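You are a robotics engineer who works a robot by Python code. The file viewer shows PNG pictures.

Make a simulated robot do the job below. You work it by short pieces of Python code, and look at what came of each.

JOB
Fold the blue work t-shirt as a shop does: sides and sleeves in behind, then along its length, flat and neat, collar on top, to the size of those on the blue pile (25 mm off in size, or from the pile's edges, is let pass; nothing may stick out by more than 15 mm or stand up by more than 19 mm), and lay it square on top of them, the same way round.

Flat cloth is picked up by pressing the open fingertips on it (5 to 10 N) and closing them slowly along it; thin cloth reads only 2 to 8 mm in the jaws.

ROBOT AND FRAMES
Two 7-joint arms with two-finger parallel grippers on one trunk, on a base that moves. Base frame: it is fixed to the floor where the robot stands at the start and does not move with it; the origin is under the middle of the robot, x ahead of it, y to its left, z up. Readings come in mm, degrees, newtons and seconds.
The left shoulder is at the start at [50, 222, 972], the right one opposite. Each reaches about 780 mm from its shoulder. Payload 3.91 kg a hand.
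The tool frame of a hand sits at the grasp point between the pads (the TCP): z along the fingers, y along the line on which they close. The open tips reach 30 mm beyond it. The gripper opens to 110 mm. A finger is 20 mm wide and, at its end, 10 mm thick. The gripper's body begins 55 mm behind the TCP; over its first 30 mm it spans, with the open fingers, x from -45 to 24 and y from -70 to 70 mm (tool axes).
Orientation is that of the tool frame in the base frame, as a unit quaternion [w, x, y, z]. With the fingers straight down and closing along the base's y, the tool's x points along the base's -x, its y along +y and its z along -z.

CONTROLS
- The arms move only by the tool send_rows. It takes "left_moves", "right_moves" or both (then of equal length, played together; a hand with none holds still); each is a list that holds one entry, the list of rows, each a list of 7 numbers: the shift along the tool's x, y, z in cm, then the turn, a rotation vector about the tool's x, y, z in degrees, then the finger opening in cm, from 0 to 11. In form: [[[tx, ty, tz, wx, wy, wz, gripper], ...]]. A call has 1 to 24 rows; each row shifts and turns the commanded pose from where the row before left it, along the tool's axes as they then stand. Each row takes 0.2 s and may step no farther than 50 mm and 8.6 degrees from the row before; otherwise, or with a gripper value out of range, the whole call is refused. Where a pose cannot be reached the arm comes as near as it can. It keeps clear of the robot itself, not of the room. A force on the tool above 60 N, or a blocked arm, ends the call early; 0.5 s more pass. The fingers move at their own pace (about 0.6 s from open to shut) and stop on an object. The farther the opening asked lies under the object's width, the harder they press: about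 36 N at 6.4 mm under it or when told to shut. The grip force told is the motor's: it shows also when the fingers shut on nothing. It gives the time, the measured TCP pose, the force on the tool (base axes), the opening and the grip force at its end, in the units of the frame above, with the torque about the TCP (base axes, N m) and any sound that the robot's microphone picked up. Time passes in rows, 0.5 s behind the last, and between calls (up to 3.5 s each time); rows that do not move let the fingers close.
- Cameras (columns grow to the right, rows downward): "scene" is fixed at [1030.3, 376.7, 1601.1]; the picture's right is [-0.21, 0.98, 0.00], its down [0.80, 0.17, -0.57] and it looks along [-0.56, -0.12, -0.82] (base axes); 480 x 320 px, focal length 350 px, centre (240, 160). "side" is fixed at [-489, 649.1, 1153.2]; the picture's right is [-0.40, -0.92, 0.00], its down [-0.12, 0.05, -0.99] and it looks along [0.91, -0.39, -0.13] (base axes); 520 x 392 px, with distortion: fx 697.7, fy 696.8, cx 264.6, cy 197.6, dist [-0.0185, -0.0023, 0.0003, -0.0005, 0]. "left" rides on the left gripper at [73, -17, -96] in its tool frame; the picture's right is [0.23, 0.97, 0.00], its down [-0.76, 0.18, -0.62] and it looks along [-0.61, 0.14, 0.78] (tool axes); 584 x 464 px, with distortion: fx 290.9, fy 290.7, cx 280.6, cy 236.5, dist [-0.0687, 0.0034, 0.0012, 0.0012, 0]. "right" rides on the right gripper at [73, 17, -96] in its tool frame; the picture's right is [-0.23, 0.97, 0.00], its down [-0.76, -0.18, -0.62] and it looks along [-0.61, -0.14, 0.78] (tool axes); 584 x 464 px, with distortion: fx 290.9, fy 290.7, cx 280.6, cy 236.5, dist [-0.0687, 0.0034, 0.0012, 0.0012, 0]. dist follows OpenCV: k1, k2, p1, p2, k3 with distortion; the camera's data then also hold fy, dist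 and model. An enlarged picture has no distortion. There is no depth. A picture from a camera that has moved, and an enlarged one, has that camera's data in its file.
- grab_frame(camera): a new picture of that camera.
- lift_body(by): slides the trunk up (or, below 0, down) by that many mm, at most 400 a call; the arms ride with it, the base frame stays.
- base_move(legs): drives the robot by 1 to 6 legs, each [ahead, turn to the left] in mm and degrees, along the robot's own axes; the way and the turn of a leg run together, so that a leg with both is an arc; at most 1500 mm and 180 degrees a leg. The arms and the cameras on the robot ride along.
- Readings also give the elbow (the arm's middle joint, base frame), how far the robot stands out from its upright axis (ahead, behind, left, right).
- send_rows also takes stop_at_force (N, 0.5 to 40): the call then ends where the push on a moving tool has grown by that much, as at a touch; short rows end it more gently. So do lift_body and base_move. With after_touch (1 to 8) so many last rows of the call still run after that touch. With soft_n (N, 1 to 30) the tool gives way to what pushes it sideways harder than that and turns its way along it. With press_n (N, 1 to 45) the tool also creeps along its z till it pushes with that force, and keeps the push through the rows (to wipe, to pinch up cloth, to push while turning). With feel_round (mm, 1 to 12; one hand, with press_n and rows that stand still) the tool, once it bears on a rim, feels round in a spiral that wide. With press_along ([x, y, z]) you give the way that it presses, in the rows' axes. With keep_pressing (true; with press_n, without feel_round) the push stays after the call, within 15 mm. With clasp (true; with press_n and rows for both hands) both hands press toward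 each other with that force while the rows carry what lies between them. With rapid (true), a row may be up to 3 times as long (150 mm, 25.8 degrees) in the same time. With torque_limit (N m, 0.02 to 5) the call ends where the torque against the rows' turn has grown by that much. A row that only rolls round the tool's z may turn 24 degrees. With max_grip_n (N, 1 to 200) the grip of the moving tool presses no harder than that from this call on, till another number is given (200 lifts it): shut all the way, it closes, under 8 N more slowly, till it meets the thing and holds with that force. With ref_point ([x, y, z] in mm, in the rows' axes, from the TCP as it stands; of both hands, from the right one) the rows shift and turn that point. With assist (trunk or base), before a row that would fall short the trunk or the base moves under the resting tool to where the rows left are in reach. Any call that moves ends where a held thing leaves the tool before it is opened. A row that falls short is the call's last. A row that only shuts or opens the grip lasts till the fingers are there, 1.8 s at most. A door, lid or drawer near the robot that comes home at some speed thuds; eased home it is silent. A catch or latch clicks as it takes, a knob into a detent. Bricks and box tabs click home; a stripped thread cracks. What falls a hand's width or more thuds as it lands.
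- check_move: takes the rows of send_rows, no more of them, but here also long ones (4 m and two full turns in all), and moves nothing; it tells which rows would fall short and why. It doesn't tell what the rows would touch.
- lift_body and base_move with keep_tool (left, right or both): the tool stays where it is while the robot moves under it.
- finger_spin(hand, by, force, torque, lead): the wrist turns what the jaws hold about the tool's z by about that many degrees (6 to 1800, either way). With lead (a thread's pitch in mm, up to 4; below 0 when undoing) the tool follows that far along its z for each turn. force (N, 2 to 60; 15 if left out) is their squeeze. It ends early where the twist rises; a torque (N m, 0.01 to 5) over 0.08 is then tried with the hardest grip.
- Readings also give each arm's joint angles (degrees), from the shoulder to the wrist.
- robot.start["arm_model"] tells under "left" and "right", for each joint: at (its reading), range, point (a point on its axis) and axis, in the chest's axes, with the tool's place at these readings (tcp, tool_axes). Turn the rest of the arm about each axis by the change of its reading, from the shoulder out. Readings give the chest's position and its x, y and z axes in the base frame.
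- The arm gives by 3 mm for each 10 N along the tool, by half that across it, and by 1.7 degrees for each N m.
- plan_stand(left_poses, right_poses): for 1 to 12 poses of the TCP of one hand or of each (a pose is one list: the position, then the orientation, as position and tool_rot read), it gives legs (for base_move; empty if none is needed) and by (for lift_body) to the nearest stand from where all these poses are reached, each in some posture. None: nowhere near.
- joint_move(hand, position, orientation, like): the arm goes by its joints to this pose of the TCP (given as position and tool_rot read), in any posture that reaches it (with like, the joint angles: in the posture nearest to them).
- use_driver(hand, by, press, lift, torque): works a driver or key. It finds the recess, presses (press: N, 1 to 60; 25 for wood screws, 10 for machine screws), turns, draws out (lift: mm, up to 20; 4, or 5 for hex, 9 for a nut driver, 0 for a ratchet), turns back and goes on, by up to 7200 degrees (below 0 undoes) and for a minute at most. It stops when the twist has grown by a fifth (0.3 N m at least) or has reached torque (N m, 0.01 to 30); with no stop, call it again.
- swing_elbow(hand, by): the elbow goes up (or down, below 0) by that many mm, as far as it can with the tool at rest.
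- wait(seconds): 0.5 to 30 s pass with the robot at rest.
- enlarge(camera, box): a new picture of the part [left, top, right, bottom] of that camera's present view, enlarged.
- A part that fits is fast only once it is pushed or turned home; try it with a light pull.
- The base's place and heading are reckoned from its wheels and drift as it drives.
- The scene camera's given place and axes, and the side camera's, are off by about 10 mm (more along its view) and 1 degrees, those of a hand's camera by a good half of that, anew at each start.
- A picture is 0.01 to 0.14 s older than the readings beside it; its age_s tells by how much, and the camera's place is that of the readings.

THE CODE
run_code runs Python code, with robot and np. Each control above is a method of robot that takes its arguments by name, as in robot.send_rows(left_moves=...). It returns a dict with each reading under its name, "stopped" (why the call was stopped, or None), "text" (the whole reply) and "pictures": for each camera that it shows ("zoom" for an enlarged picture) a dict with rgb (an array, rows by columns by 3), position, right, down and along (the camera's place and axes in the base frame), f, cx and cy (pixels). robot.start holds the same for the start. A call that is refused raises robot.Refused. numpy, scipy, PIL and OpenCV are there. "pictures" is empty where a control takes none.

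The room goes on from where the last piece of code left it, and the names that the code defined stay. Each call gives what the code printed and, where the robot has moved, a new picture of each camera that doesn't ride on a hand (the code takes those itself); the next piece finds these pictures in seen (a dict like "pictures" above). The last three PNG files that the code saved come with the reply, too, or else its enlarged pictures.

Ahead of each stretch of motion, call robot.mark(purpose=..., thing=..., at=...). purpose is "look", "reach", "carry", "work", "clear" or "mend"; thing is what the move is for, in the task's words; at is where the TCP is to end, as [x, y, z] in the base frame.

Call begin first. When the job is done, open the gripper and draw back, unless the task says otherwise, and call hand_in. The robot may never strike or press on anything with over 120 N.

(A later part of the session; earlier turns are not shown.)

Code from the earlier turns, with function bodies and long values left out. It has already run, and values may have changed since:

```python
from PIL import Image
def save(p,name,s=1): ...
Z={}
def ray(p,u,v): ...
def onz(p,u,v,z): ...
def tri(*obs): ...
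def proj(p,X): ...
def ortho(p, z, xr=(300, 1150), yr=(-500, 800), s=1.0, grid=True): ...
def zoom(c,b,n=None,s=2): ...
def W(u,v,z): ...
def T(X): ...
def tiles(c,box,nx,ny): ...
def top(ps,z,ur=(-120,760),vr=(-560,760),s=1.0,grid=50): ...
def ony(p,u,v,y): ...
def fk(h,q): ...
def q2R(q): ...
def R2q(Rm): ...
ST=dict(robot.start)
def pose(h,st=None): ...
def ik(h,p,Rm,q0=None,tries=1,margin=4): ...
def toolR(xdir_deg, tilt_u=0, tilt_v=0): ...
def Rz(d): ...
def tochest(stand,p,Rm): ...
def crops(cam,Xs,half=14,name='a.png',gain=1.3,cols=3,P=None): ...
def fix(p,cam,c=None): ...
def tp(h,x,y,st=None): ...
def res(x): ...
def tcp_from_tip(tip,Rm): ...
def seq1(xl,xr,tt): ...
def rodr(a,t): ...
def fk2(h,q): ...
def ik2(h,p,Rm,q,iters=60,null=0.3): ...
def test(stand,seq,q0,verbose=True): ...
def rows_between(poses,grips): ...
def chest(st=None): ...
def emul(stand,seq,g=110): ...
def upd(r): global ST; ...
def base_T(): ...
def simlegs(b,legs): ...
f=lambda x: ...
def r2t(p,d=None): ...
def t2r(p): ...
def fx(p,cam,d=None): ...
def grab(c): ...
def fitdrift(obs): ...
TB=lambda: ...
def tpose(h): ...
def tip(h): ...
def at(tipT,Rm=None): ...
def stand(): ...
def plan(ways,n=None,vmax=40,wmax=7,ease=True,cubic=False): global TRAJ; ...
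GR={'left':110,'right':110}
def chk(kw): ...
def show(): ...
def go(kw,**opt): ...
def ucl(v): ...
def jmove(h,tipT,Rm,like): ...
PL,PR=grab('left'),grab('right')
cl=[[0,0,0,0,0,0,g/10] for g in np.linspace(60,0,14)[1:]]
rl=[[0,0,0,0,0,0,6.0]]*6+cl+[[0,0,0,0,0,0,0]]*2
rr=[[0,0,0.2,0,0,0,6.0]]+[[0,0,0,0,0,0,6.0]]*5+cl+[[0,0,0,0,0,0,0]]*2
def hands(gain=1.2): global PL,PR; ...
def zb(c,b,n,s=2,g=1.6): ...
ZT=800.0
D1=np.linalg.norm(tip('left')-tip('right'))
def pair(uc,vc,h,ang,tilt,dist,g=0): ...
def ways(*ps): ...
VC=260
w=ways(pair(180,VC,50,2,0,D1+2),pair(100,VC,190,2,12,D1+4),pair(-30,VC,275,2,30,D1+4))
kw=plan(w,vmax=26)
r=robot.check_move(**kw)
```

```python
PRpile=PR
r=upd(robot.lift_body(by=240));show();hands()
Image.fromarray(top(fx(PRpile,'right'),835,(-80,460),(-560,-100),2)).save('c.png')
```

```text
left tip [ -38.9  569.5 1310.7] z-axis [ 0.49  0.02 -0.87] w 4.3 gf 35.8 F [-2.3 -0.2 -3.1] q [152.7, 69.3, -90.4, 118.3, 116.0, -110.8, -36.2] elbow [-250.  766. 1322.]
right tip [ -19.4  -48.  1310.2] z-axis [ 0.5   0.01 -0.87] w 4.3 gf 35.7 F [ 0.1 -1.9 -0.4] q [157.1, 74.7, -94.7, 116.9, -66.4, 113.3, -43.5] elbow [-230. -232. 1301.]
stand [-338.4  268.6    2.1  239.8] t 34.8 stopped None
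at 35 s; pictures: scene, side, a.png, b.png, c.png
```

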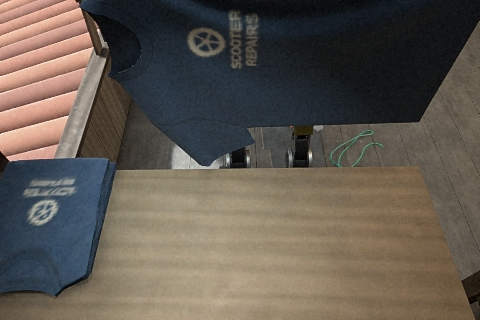

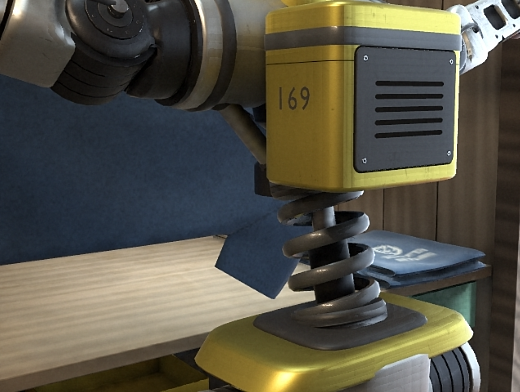

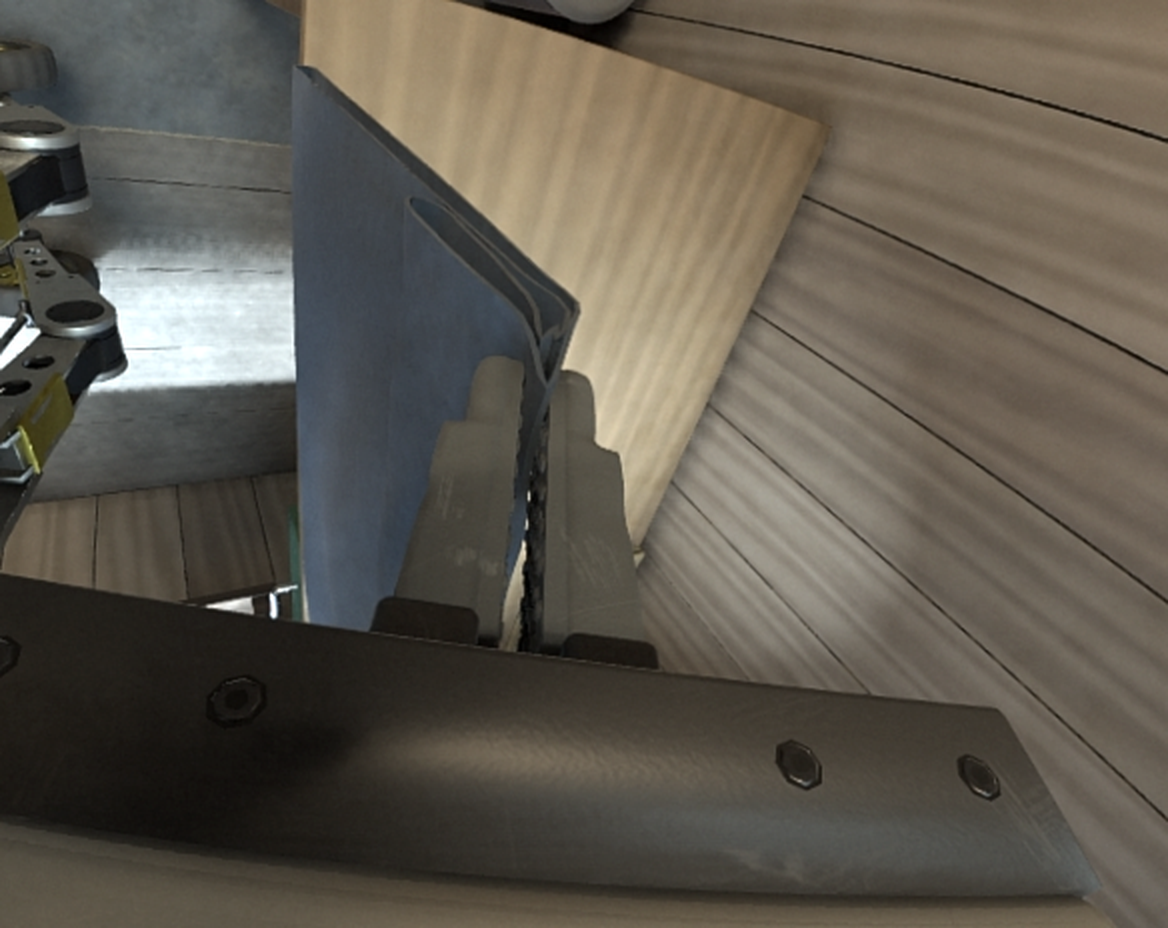

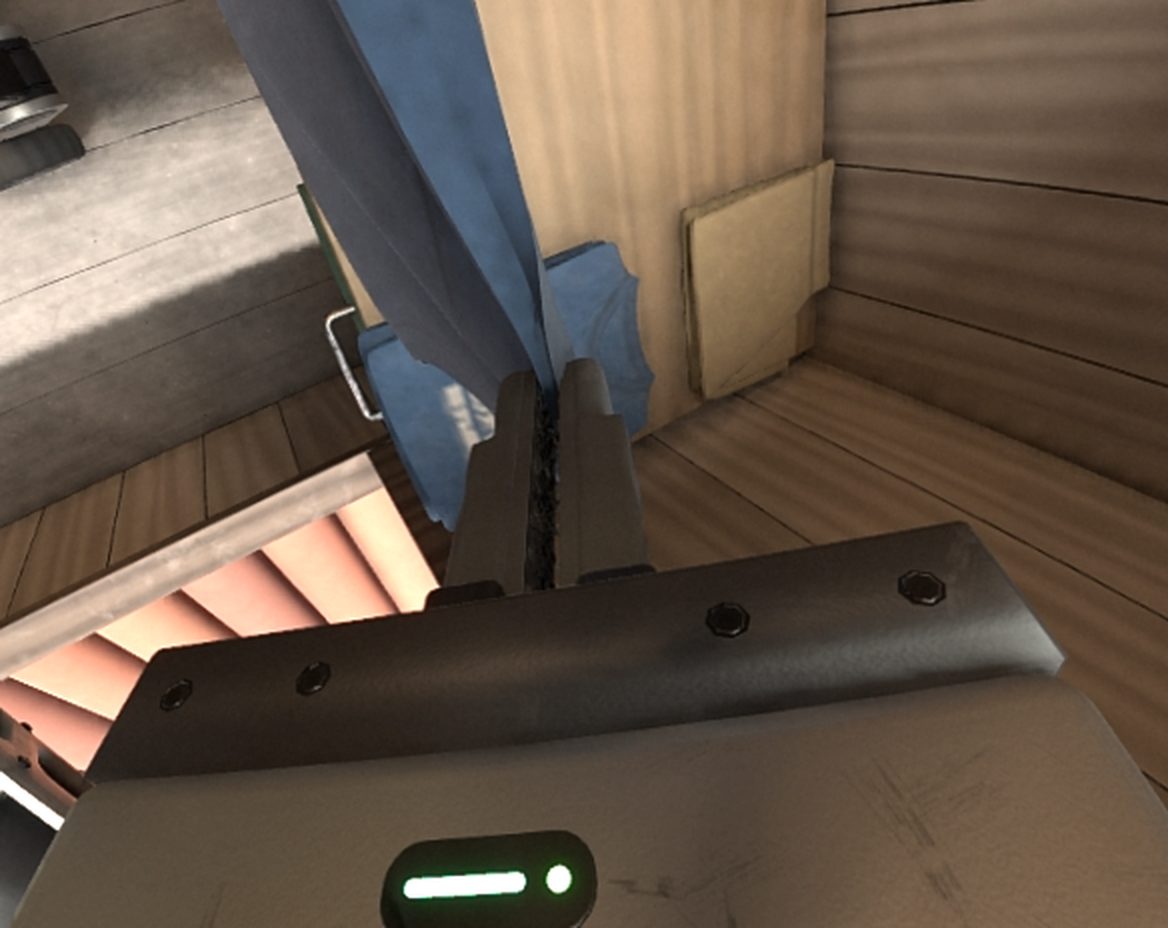

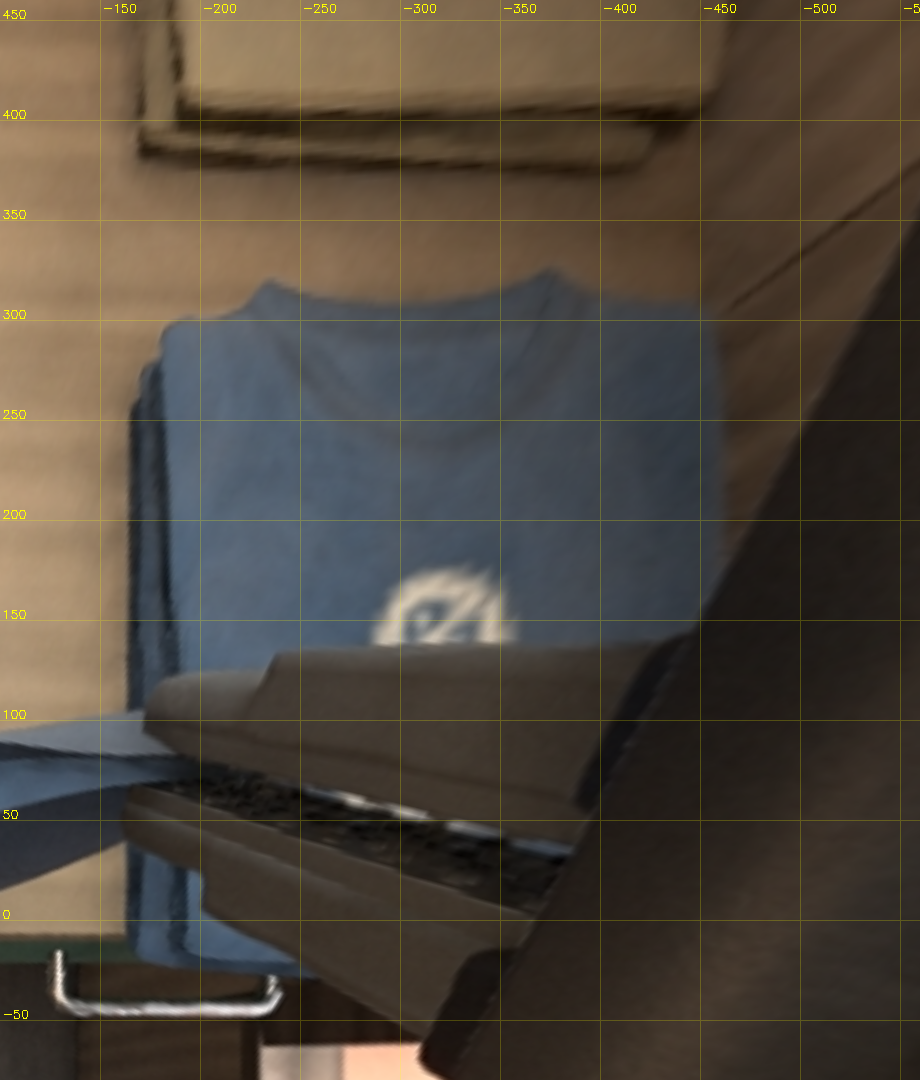

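```python
sc=fx(seen['scene'],'scene');sd=fx(seen['side'],'side')
print('sleeve tip',T(tri((sc,207,166),(sd,275,299))[0]),tri((sc,207,166),(sd,275,299))[1],'cuff corner',T(tri((sc,255,142),(sd,216,266))[0]))
w=ways(pair(-38,VC,430,2,28,D1+4),pair(-35,VC,335,2,26,D1+4),pair(0,VC,258,2,24,D1+4))
kw=plan(w,vmax=26)
r=robot.check_move(**kw);print(r['text'])
path=[(165,258,24),(280,150,22),(385,65,22),(455,12,24),(495,20,32)]
ww=ways(*[pair(u,VC,h,4,t,D1+4) for u,h,t in path])
test((-175,274,2,240),{h:[a[:2] for a in ww[h]] for h in ww},{h:ST[h+'_joint angles'] for h in ww})
if 'every row is in reach' in r['text']:
    robot.mark(purpose='work',thing='blue work t-shirt: lay it face down with the first side folded',at=at((432,568,ZT+12),toolR(90,24)))
    go(kw);hands()
```

```text
sleeve tip [  8.34595343  71.39043937 824.9       ] [0.1, 0.1] cuff corner [-10.07130765 197.679174   903.7       ]
left rows 13 max step 23 mm 0.5 deg
right rows 13 max step 23 mm 0.6 deg
left hand would fall short: row 8, 9, 10 (row 8: joint 4 at its end (1 is at the shoulder); short by 7.0 mm and 0.0 degrees; the last pose is in reach with the trunk moved by -50.0 mm; with assist the robot looks for a place from which the rows are in reach)
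left [ 143.  569. 1058.] err 22 [ 119   85 -105  141   86  -85  -32] elbow [-100  794 1230] sw 233
left [258. 569. 950.] err 0 [  93   68 -105  122   65  -67  -29] elbow [ -15  772 1213] sw 321
left [363. 569. 865.] err 0 [  78   50 -100   90   64  -56  -38] elbow [  60  721 1166] sw 443
left [433. 569. 812.] err 0 [ 70  36 -94  63  66 -48 -51] elbow [  97  665 1123] sw 521
left [473. 569. 820.] err 0 [ 67  33 -90  56  59 -42 -50] elbow [ 103  650 1112] sw 535
right [ 187.  -49. 1058.] err 0 [ 118   96 -104  138  -98   83  -49] elbow [-114 -244 1203] sw 245
right [302. -49. 950.] err 0 [  94   74 -106  113 -109   61  -48] elbow [  -7 -224 1213] sw 358
right [407. -49. 865.] err 0 [  79   54 -101   79 -105   50  -59] elbow [  79 -167 1171] sw 477
right [477. -49. 812.] err 0 [ 70  36 -94  47 -96  44 -77] elbow [ 124  -98 1125] sw 553
right [517. -49. 820.] err 0 [ 68  31 -90  37 -96  36 -83] elbow [ 133  -76 1114] sw 568
at 35 s; pictures: scene, side
```

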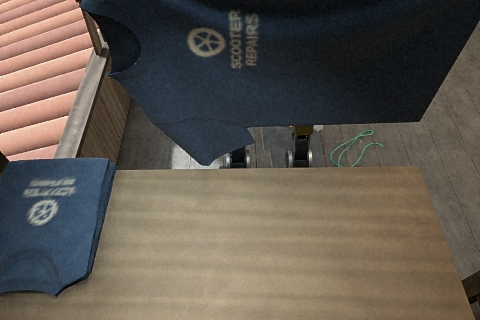

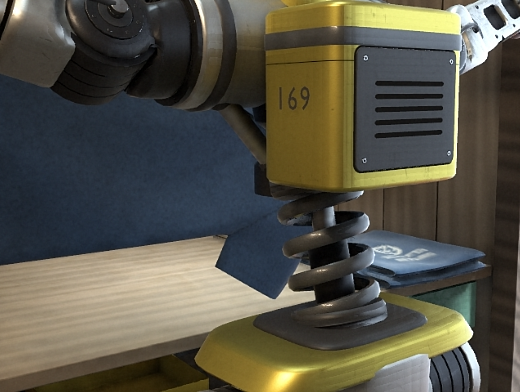

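```python
w=ways(pair(-46,VC,490,0.5,29,D1+4),pair(-48,VC,420,0,17,D1+4),pair(-40,VC,335,0,6,D1+4),pair(5,VC,258,2,10,D1+4))
kw=plan(w,vmax=26,wmax=3)
r=robot.check_move(**kw);print(r['text'])
test(stand(),{h:TRAJ[h][::3]+TRAJ[h][-1:] for h in TRAJ},{h:ST[h+'_joint angles'] for h in TRAJ})
if 'every row is in reach' in r['text']:
    robot.mark(purpose='work',thing='blue work t-shirt: lay it face down with the first side folded',at=at((432,568,ZT+12),toolR(90,24)))
    go(kw);hands()
```

```text
left rows 15 max step 23 mm 2.8 deg
right rows 15 max step 25 mm 2.8 deg
every row is in reach
left [ -43.  570. 1304.] err 0 [ 148   70  -85  120  116 -112  -35] elbow [-246  768 1313] sw 328
left [ -49.  570. 1260.] err 0 [ 143   74  -86  125  117 -111  -35] elbow [-248  776 1293] sw 306
left [ -48.  570. 1208.] err 0 [ 138   76  -91  128  116 -108  -36] elbow [-246  779 1278] sw 293
left [ -41.  570. 1142.] err 0 [ 129   77  -97  130  112 -104  -37] elbow [-239  781 1263] sw 284
left [ -20.  570. 1081.] err 0 [118  79 -99 133  99 -95 -37] elbow [-239  783 1244] sw 269
left [  -6.  570. 1058.] err 0 [111  79 -98 133  94 -91 -36] elbow [-234  783 1237] sw 271
right [ -29.  -49. 1304.] err 0 [ 167   76 -105  119  -64  112  -43] elbow [-244 -234 1300] sw 332
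right [ -47.  -50. 1260.] err 6 [ 167   80 -108  125  -63  112  -39] elbow [-248 -241 1277] sw 304
right [ -48.  -50. 1208.] err 0 [ 166   83 -116  129  -63  112  -39] elbow [-248 -244 1261] sw 289
right [ -41.  -50. 1142.] err 0 [ 135   86 -100  131  -69  109  -39] elbow [-240 -246 1237] sw 277
right [  -8.  -50. 1081.] err 0 [119  88 -99 132 -82  98 -44] elbow [-240 -247 1225] sw 273
right [  16.  -50. 1058.] err 0 [111  86 -97 130 -87  92 -46] elbow [-230 -245 1224] sw 283
TEXT ["left joints allow a turn about the tool's z of: [130.0, -200.0]", "right joints allow a turn about the tool's z of: [210.0, -120.0]"]
left tip [  -6.4  569.3 1059.4] z-axis [ 0.18  0.   -0.98] w 4.1 gf 36.1 F [-2.8 -1.6 -0.6] q [122.8, 78.3, -110.2, 133.0, 94.7, -88.2, -36.4] elbow [-237.  783. 1249.]
right tip [  16.5  -49.3 1059.5] z-axis [ 0.18  0.01 -0.98] w 4.3 gf 35.8 F [ 1.7 -0.7  0.2] q [125.0, 85.7, -111.7, 130.0, -86.5, 90.9, -45.7] elbow [-232. -245. 1230.]
stand [-338.6  268.5    2.1  240.5] t 38.7 stopped None
at 39 s; pictures: scene, side, a.png, b.png
```

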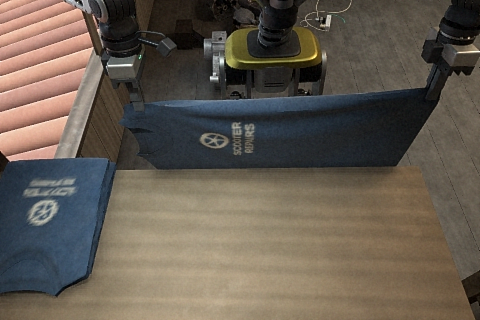

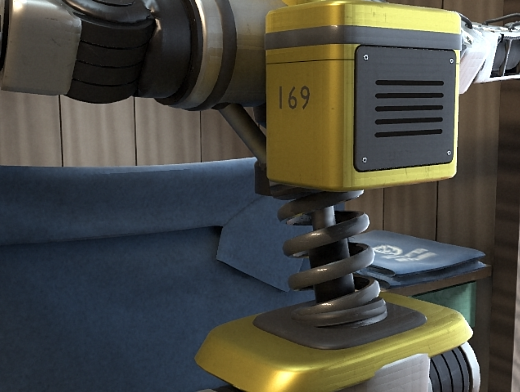

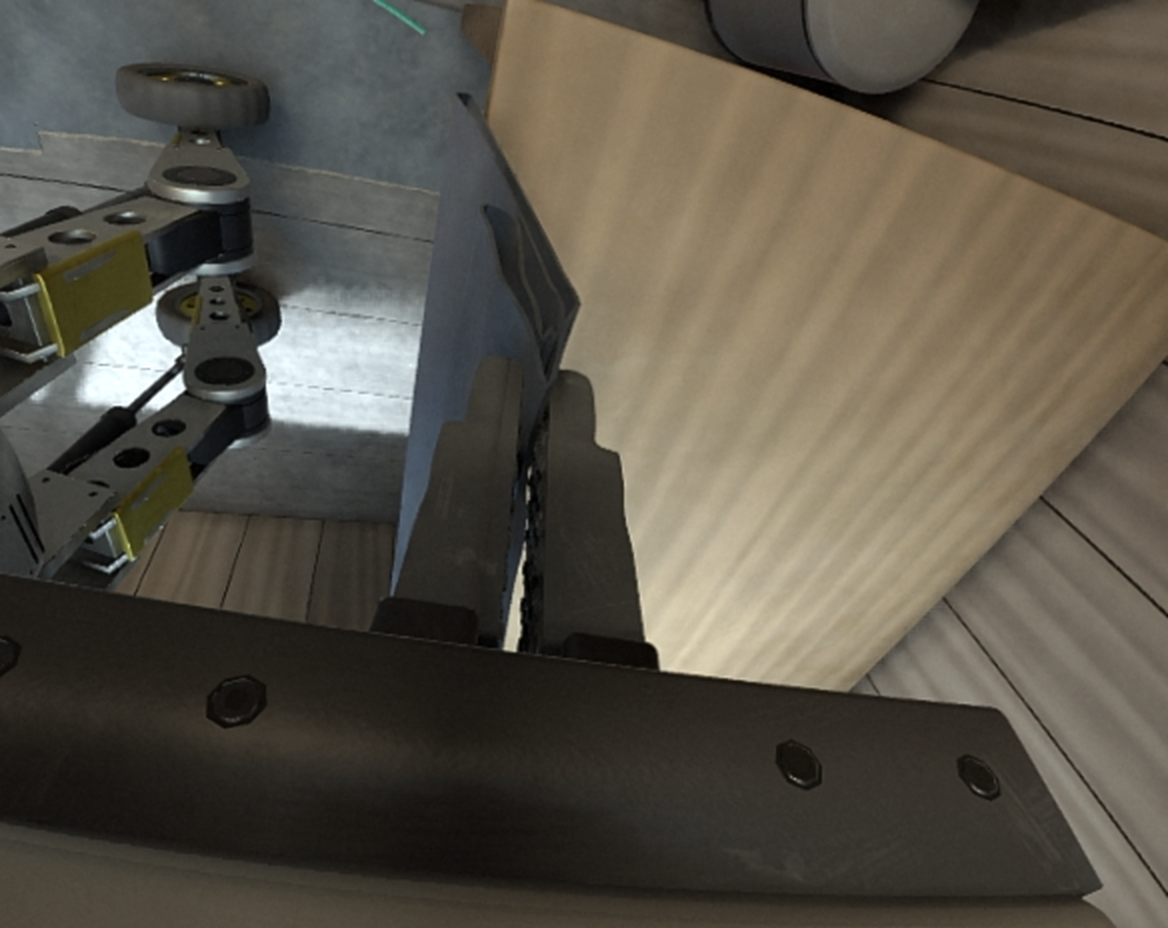

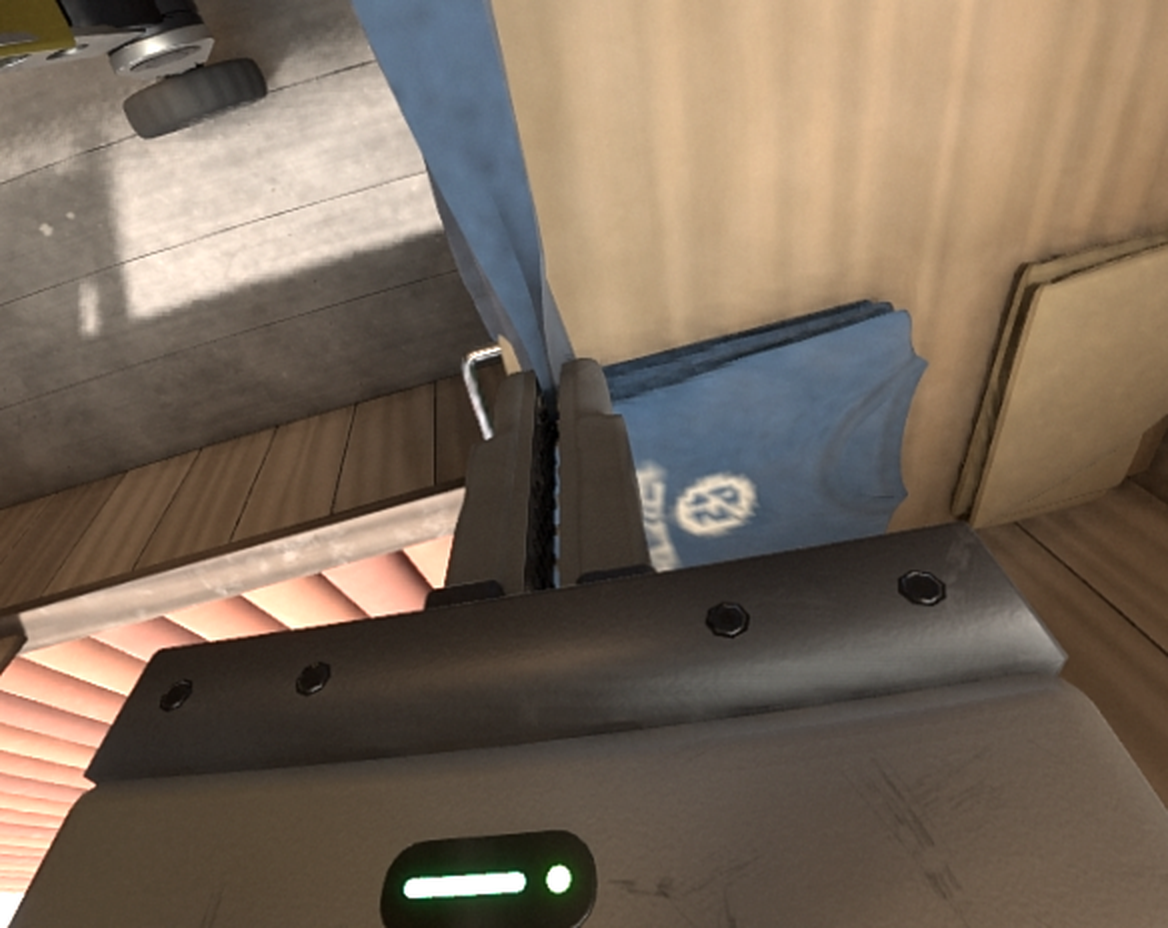

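```python
PRpile2=PR
r=upd(robot.base_move(legs=[[160,0]]));show();print([l for l in r['text'].split('\n') if not l.startswith(('left_','right_'))]);hands()
```

```text
left tip [ 148.8  574.9 1059.4] z-axis [ 0.18  0.   -0.98] w 4.1 gf 36.0 F [-2.1 -1.5 -1.1] q [122.8, 78.2, -110.2, 132.9, 94.8, -88.2, -36.4] elbow [ -82.  788. 1249.]
right tip [ 170.7  -43.7 1059.2] z-axis [ 0.18  0.01 -0.98] w 4.3 gf 35.6 F [ 1.3  0.7 -1.2] q [125.0, 85.8, -111.7, 130.1, -86.5, 90.9, -45.7] elbow [ -79. -240. 1230.]
stand [-183.9  274.4    2.1  240.5] t 42.2 stopped None
['time_s: 42.2', 'trunk travel left (down, up): [-454.0, 28.0]', 'robot x, y, heading: [296.9, 346.9, 14.3]', 'stands out: [380.0, 290.0, 570.0, 580.0]', 'chest position: [296.4, 344.4, 1212.5]', 'chest axes: [[0.9692, 0.2465, -0.0004], [-0.2465, 0.9692, 0.0], [0.0004, 0.0001, 1.0]]']
at 42 s; pictures: scene, side, a.png, b.png
```

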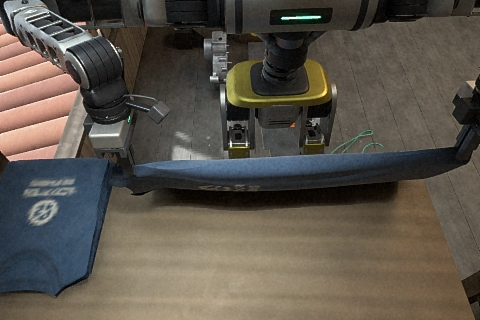

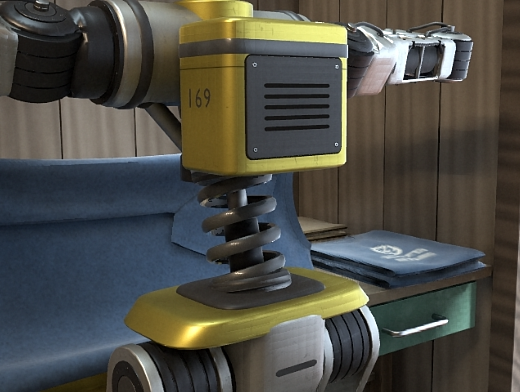

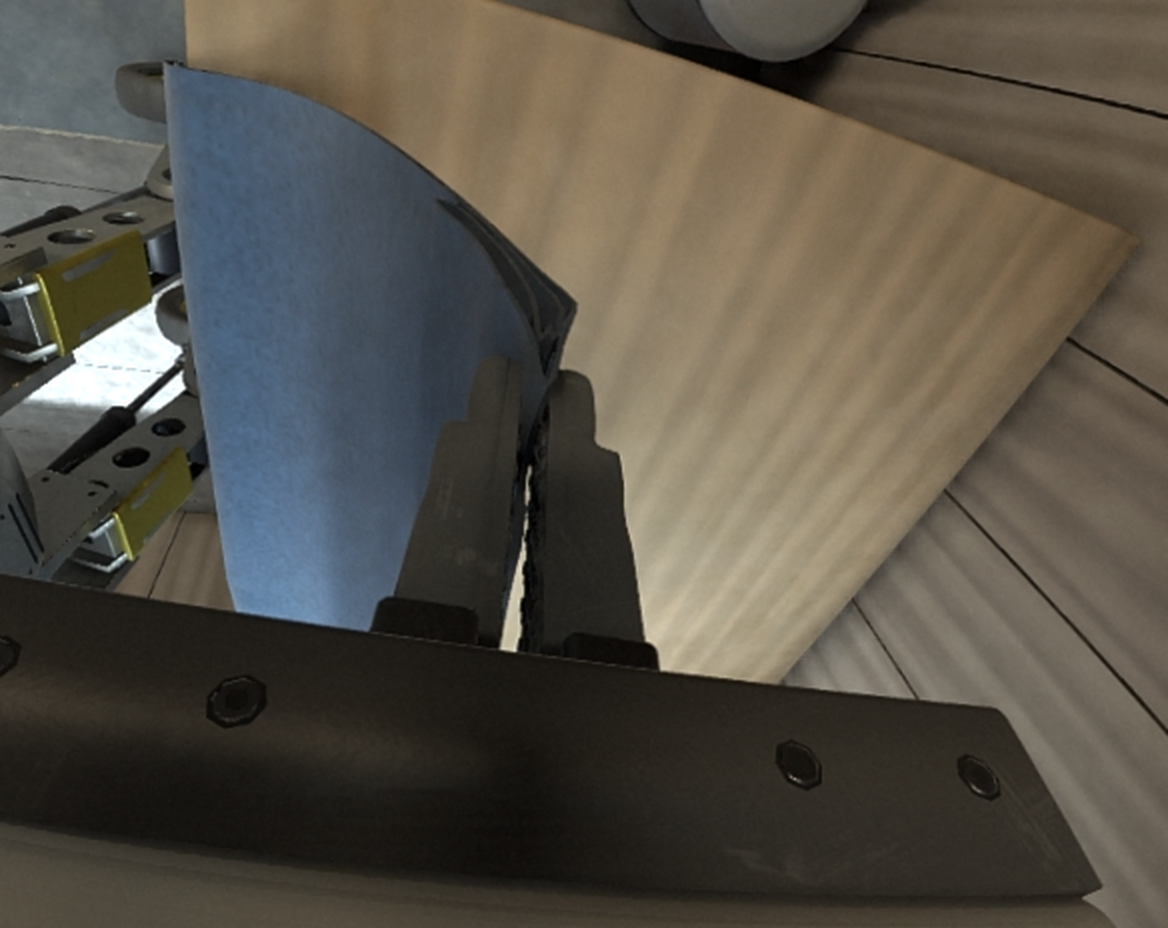

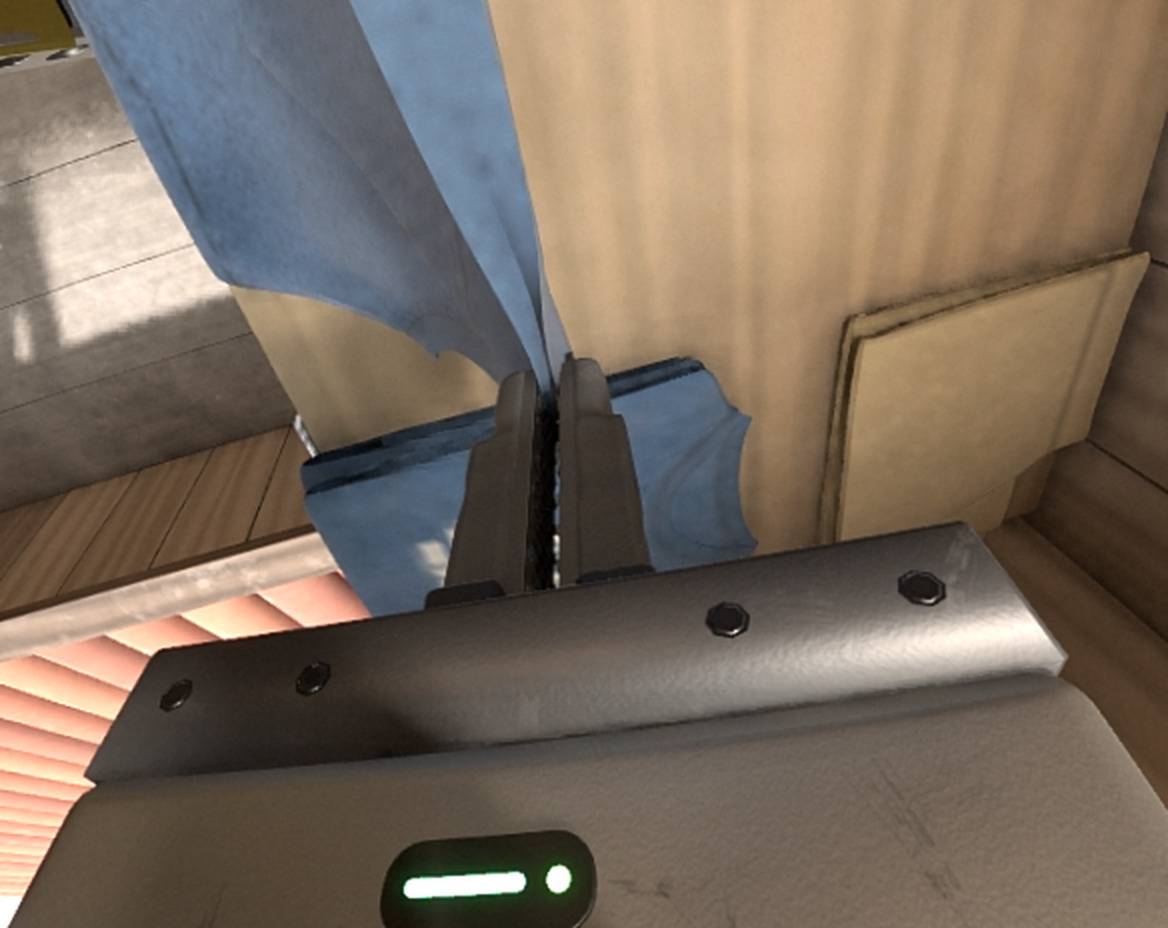

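```python
VC=265
w=ways(pair(275,VC,155,3,16,D1+12),pair(385,VC,62,4,21,D1+12),pair(455,VC,13,4,23,D1+6))
kw=plan(w,vmax=24,wmax=3)
r=robot.check_move(**kw);print(r['text'])
if 'every row is in reach' in r['text']:
    go(kw);hands()
    TS=[fx(p,'scene') for p in tiles('scene',[90,150,480,320],3,2)]
    Image.fromarray(top(TS,803,(-80,400),(-180,660),1.7)).save('c.png')
```

```text
left rows 19 max step 23 mm 0.8 deg
right rows 19 max step 22 mm 0.8 deg
every row is in reach
TEXT ["left joints allow a turn about the tool's z of: [120.0, -230.0]", "right joints allow a turn about the tool's z of: [260.0, -90.0]"]
left tip [433.2 575.1 813. ] z-axis [ 0.39  0.03 -0.92] w 4.3 gf 36.5 F [-3.4 -0.7  0.1] q [79.7, 31.9, -114.7, 57.7, 82.8, -40.5, -52.0] elbow [ 110.  649. 1157.]
right tip [477.2 -44.9 813.7] z-axis [ 0.39  0.03 -0.92] w 4.3 gf 36.6 F [0.8 0.5 1.2] q [76.1, 31.5, -110.5, 40.4, -79.5, 40.3, -81.9] elbow [ 133.  -76. 1142.]
stand [-183.9  274.4    2.1  240.6] t 47.7 stopped None
at 48 s; pictures: scene, side, a.png, b.png, c.png
```

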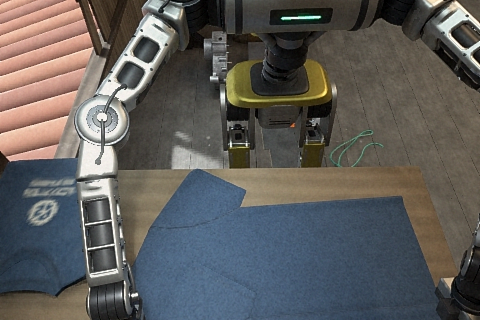

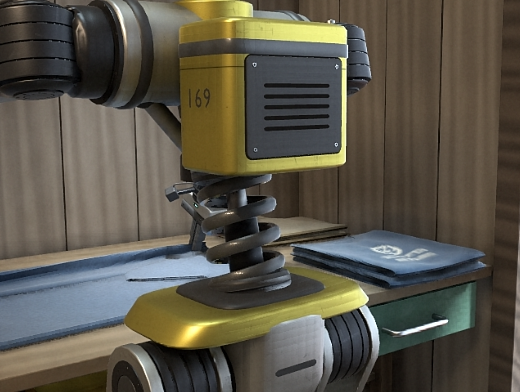

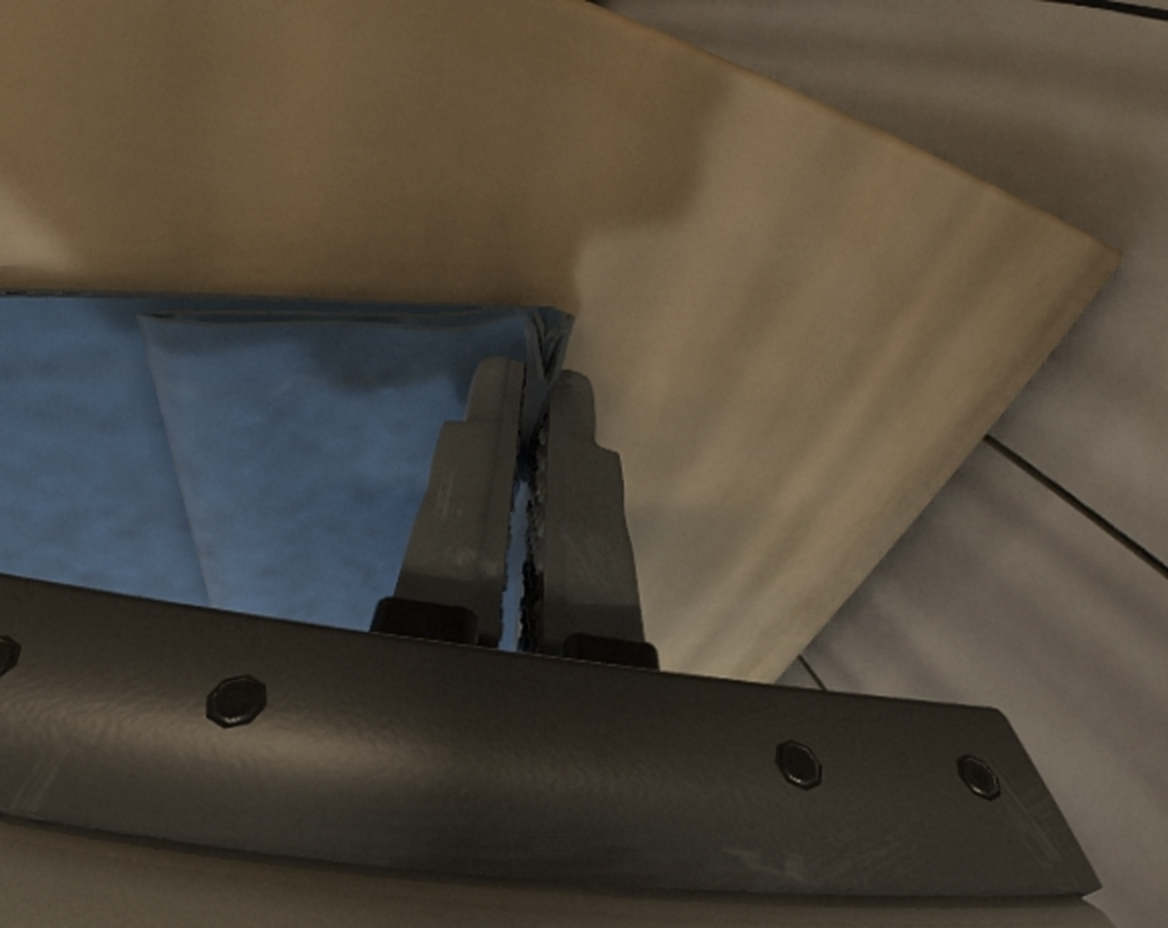

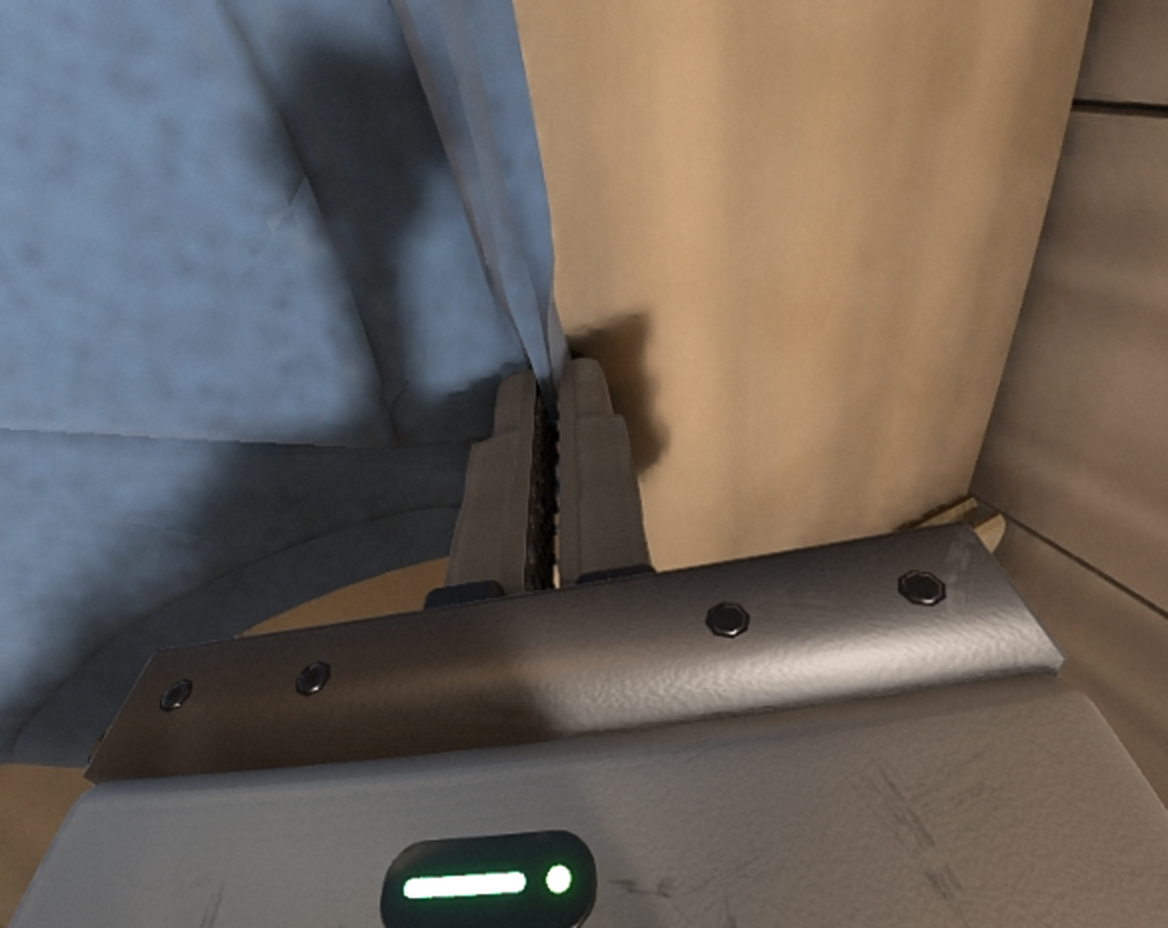

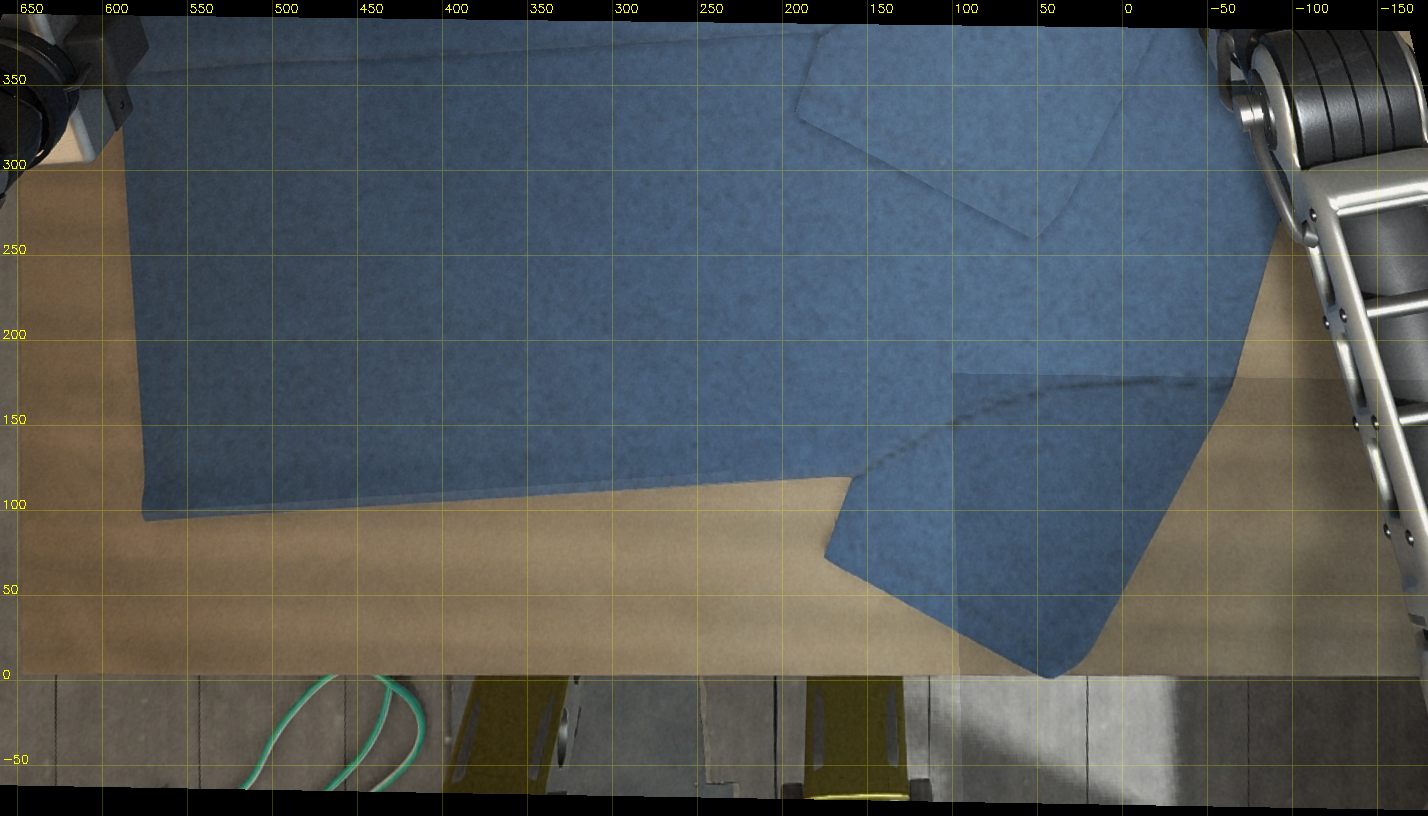

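```python
robot.mark(purpose='clear',thing='blue work t-shirt, first side fold',at=at((420,575,ZT+150),toolR(90,20)))
GR.update(left=20,right=20)
w=ways(pair(472,VC,12,4,26,D1+5,20),pair(492,VC,22,4,30,D1+5,22),pair(480,VC,70,4,28,D1+5,30),pair(430,VC,150,4,18,D1+5,44))
kw=plan(w,vmax=18,wmax=3)
for k in kw: kw[k][0].insert(0,[0,0,0,0,0,0,2.0])
r=robot.check_move(**kw);print(r['text'])
if 'every row is in reach' in r['text']:
    go(kw);hands()
    Image.fromarray(np.hstack([top(fx(PL,'left'),805,(200,560),(300,680),1.8),top(fx(PR,'right'),805,(200,560),(-200,180),1.8)])).save('c.png')
```

```text
left rows 13 max step 19 mm 2.7 deg
right rows 13 max step 19 mm 2.7 deg
every row is in reach
TEXT ["left joints allow a turn about the tool's z of: [110.0, -220.0]", "right joints allow a turn about the tool's z of: [250.0, -100.0]"]
left tip [408.6 575.4 950.3] z-axis [ 0.31  0.02 -0.95] w 44.2 gf 0.0 F [-1.4  0.1 -0.8] q [97.5, 40.9, -113.3, 74.4, 89.8, -59.1, -52.9] elbow [  87.  688. 1235.]
right tip [451.7 -45.  950. ] z-axis [ 0.31  0.03 -0.95] w 43.7 gf 0.1 F [ 1.9 -0.2  0.7] q [95.4, 42.6, -112.2, 62.3, -83.0, 58.1, -72.4] elbow [ 112. -126. 1226.]
stand [-183.6  274.4    2.1  240.3] t 55.9 stopped None
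at 56 s; pictures: scene, side, a.png, b.png, c.png
```

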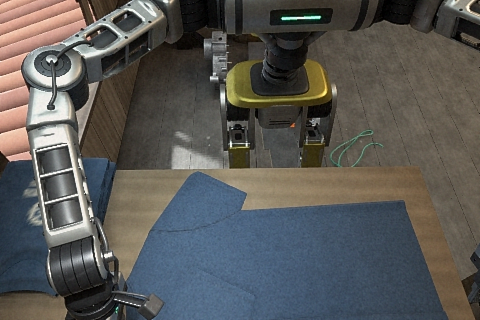

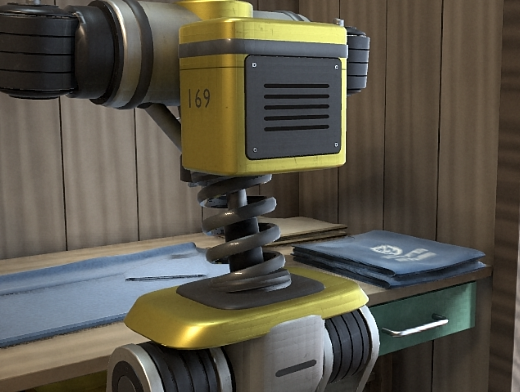

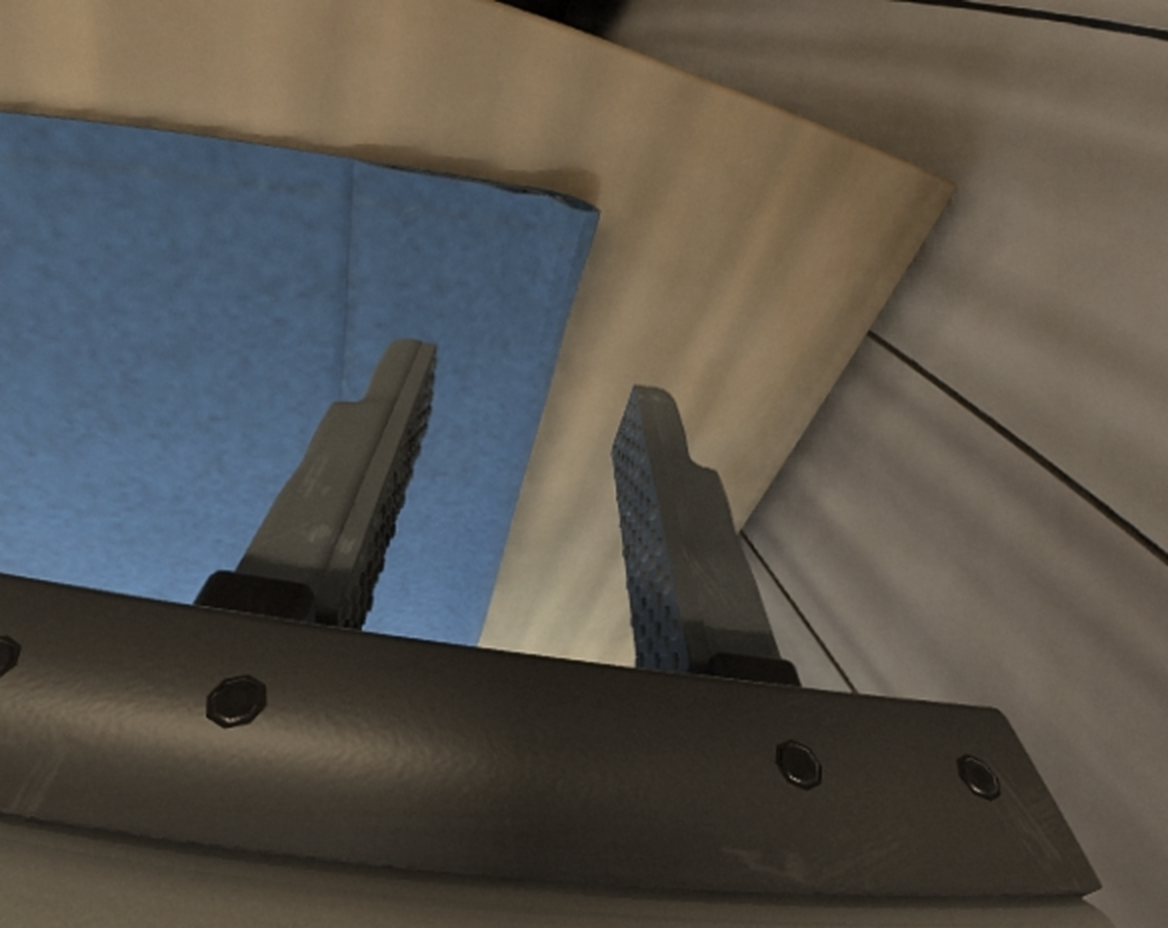

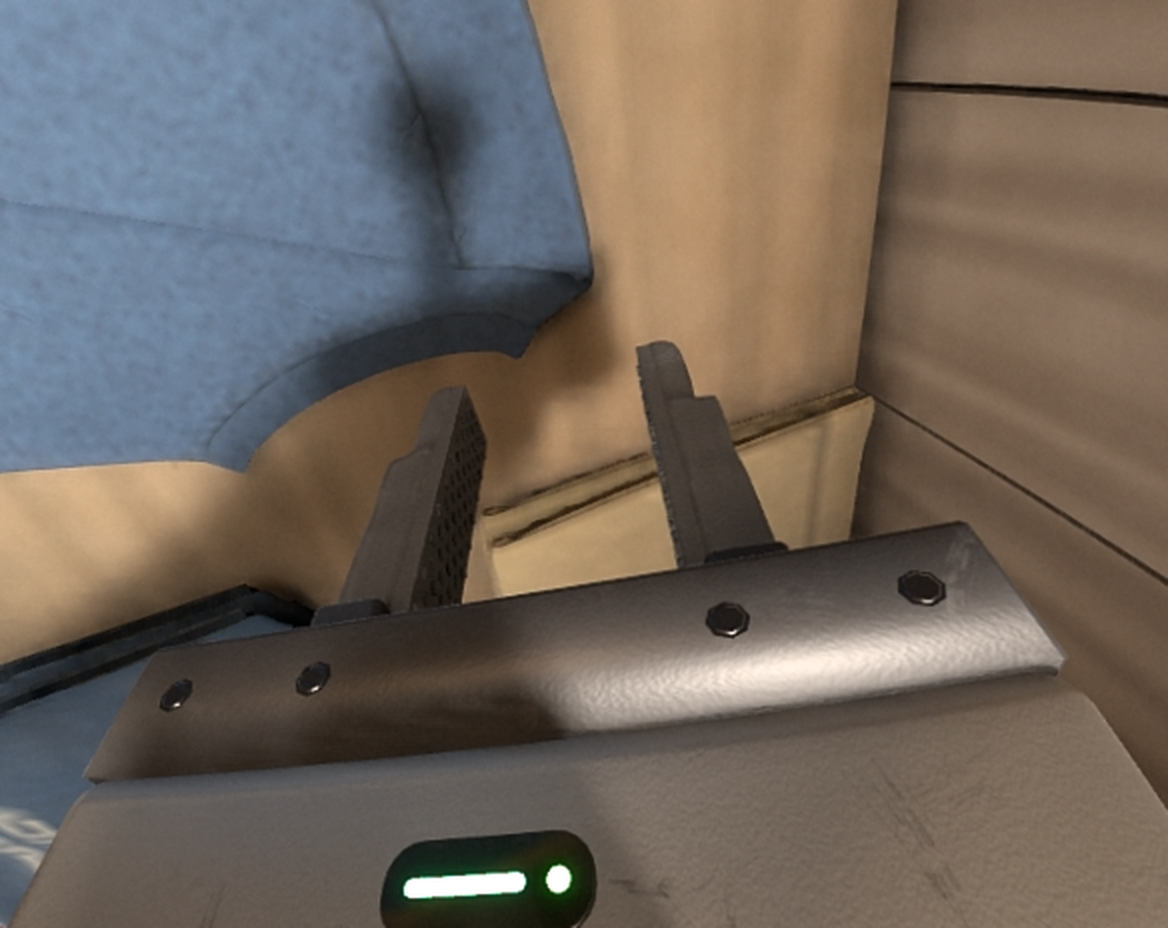

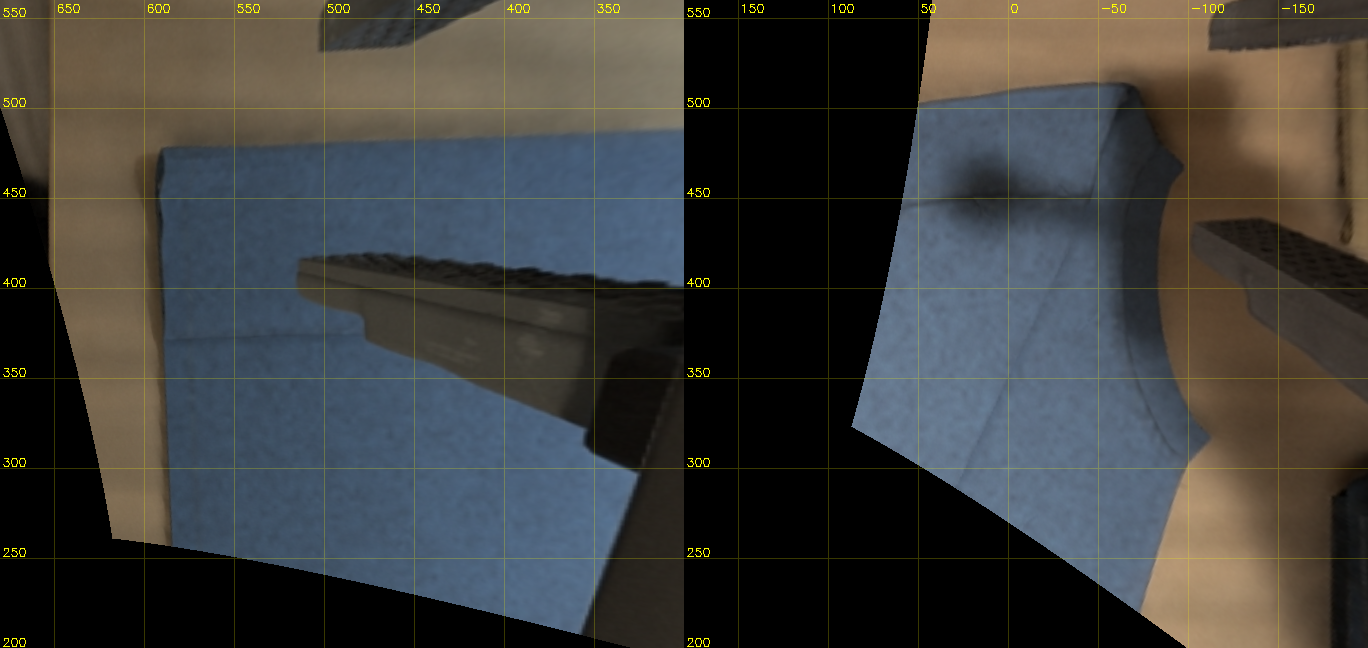

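```python
PL1,PR1=PL,PR
TS=[fx(p,'scene') for p in tiles('scene',[90,150,480,320],3,2)]
Image.fromarray(top(TS,804,(-20,400),(-180,660),1.7)).save('a.png')
TD=[fx(p,'side') for p in tiles('side',[0,215,260,360],2,2)]
Image.fromarray(top(TD,806,(-20,700),(-180,560),1.4)).save('b.png')
zb('left',[150,50,330,150],'c.png',2,1.8);
print('far corner',T(onz(fx(PL1,'left'),952/2,185/2,800)).round(1))
```

```text
far corner [684.7 651.3 800. ]
at 56 s; pictures: a.png, b.png, c.png
```

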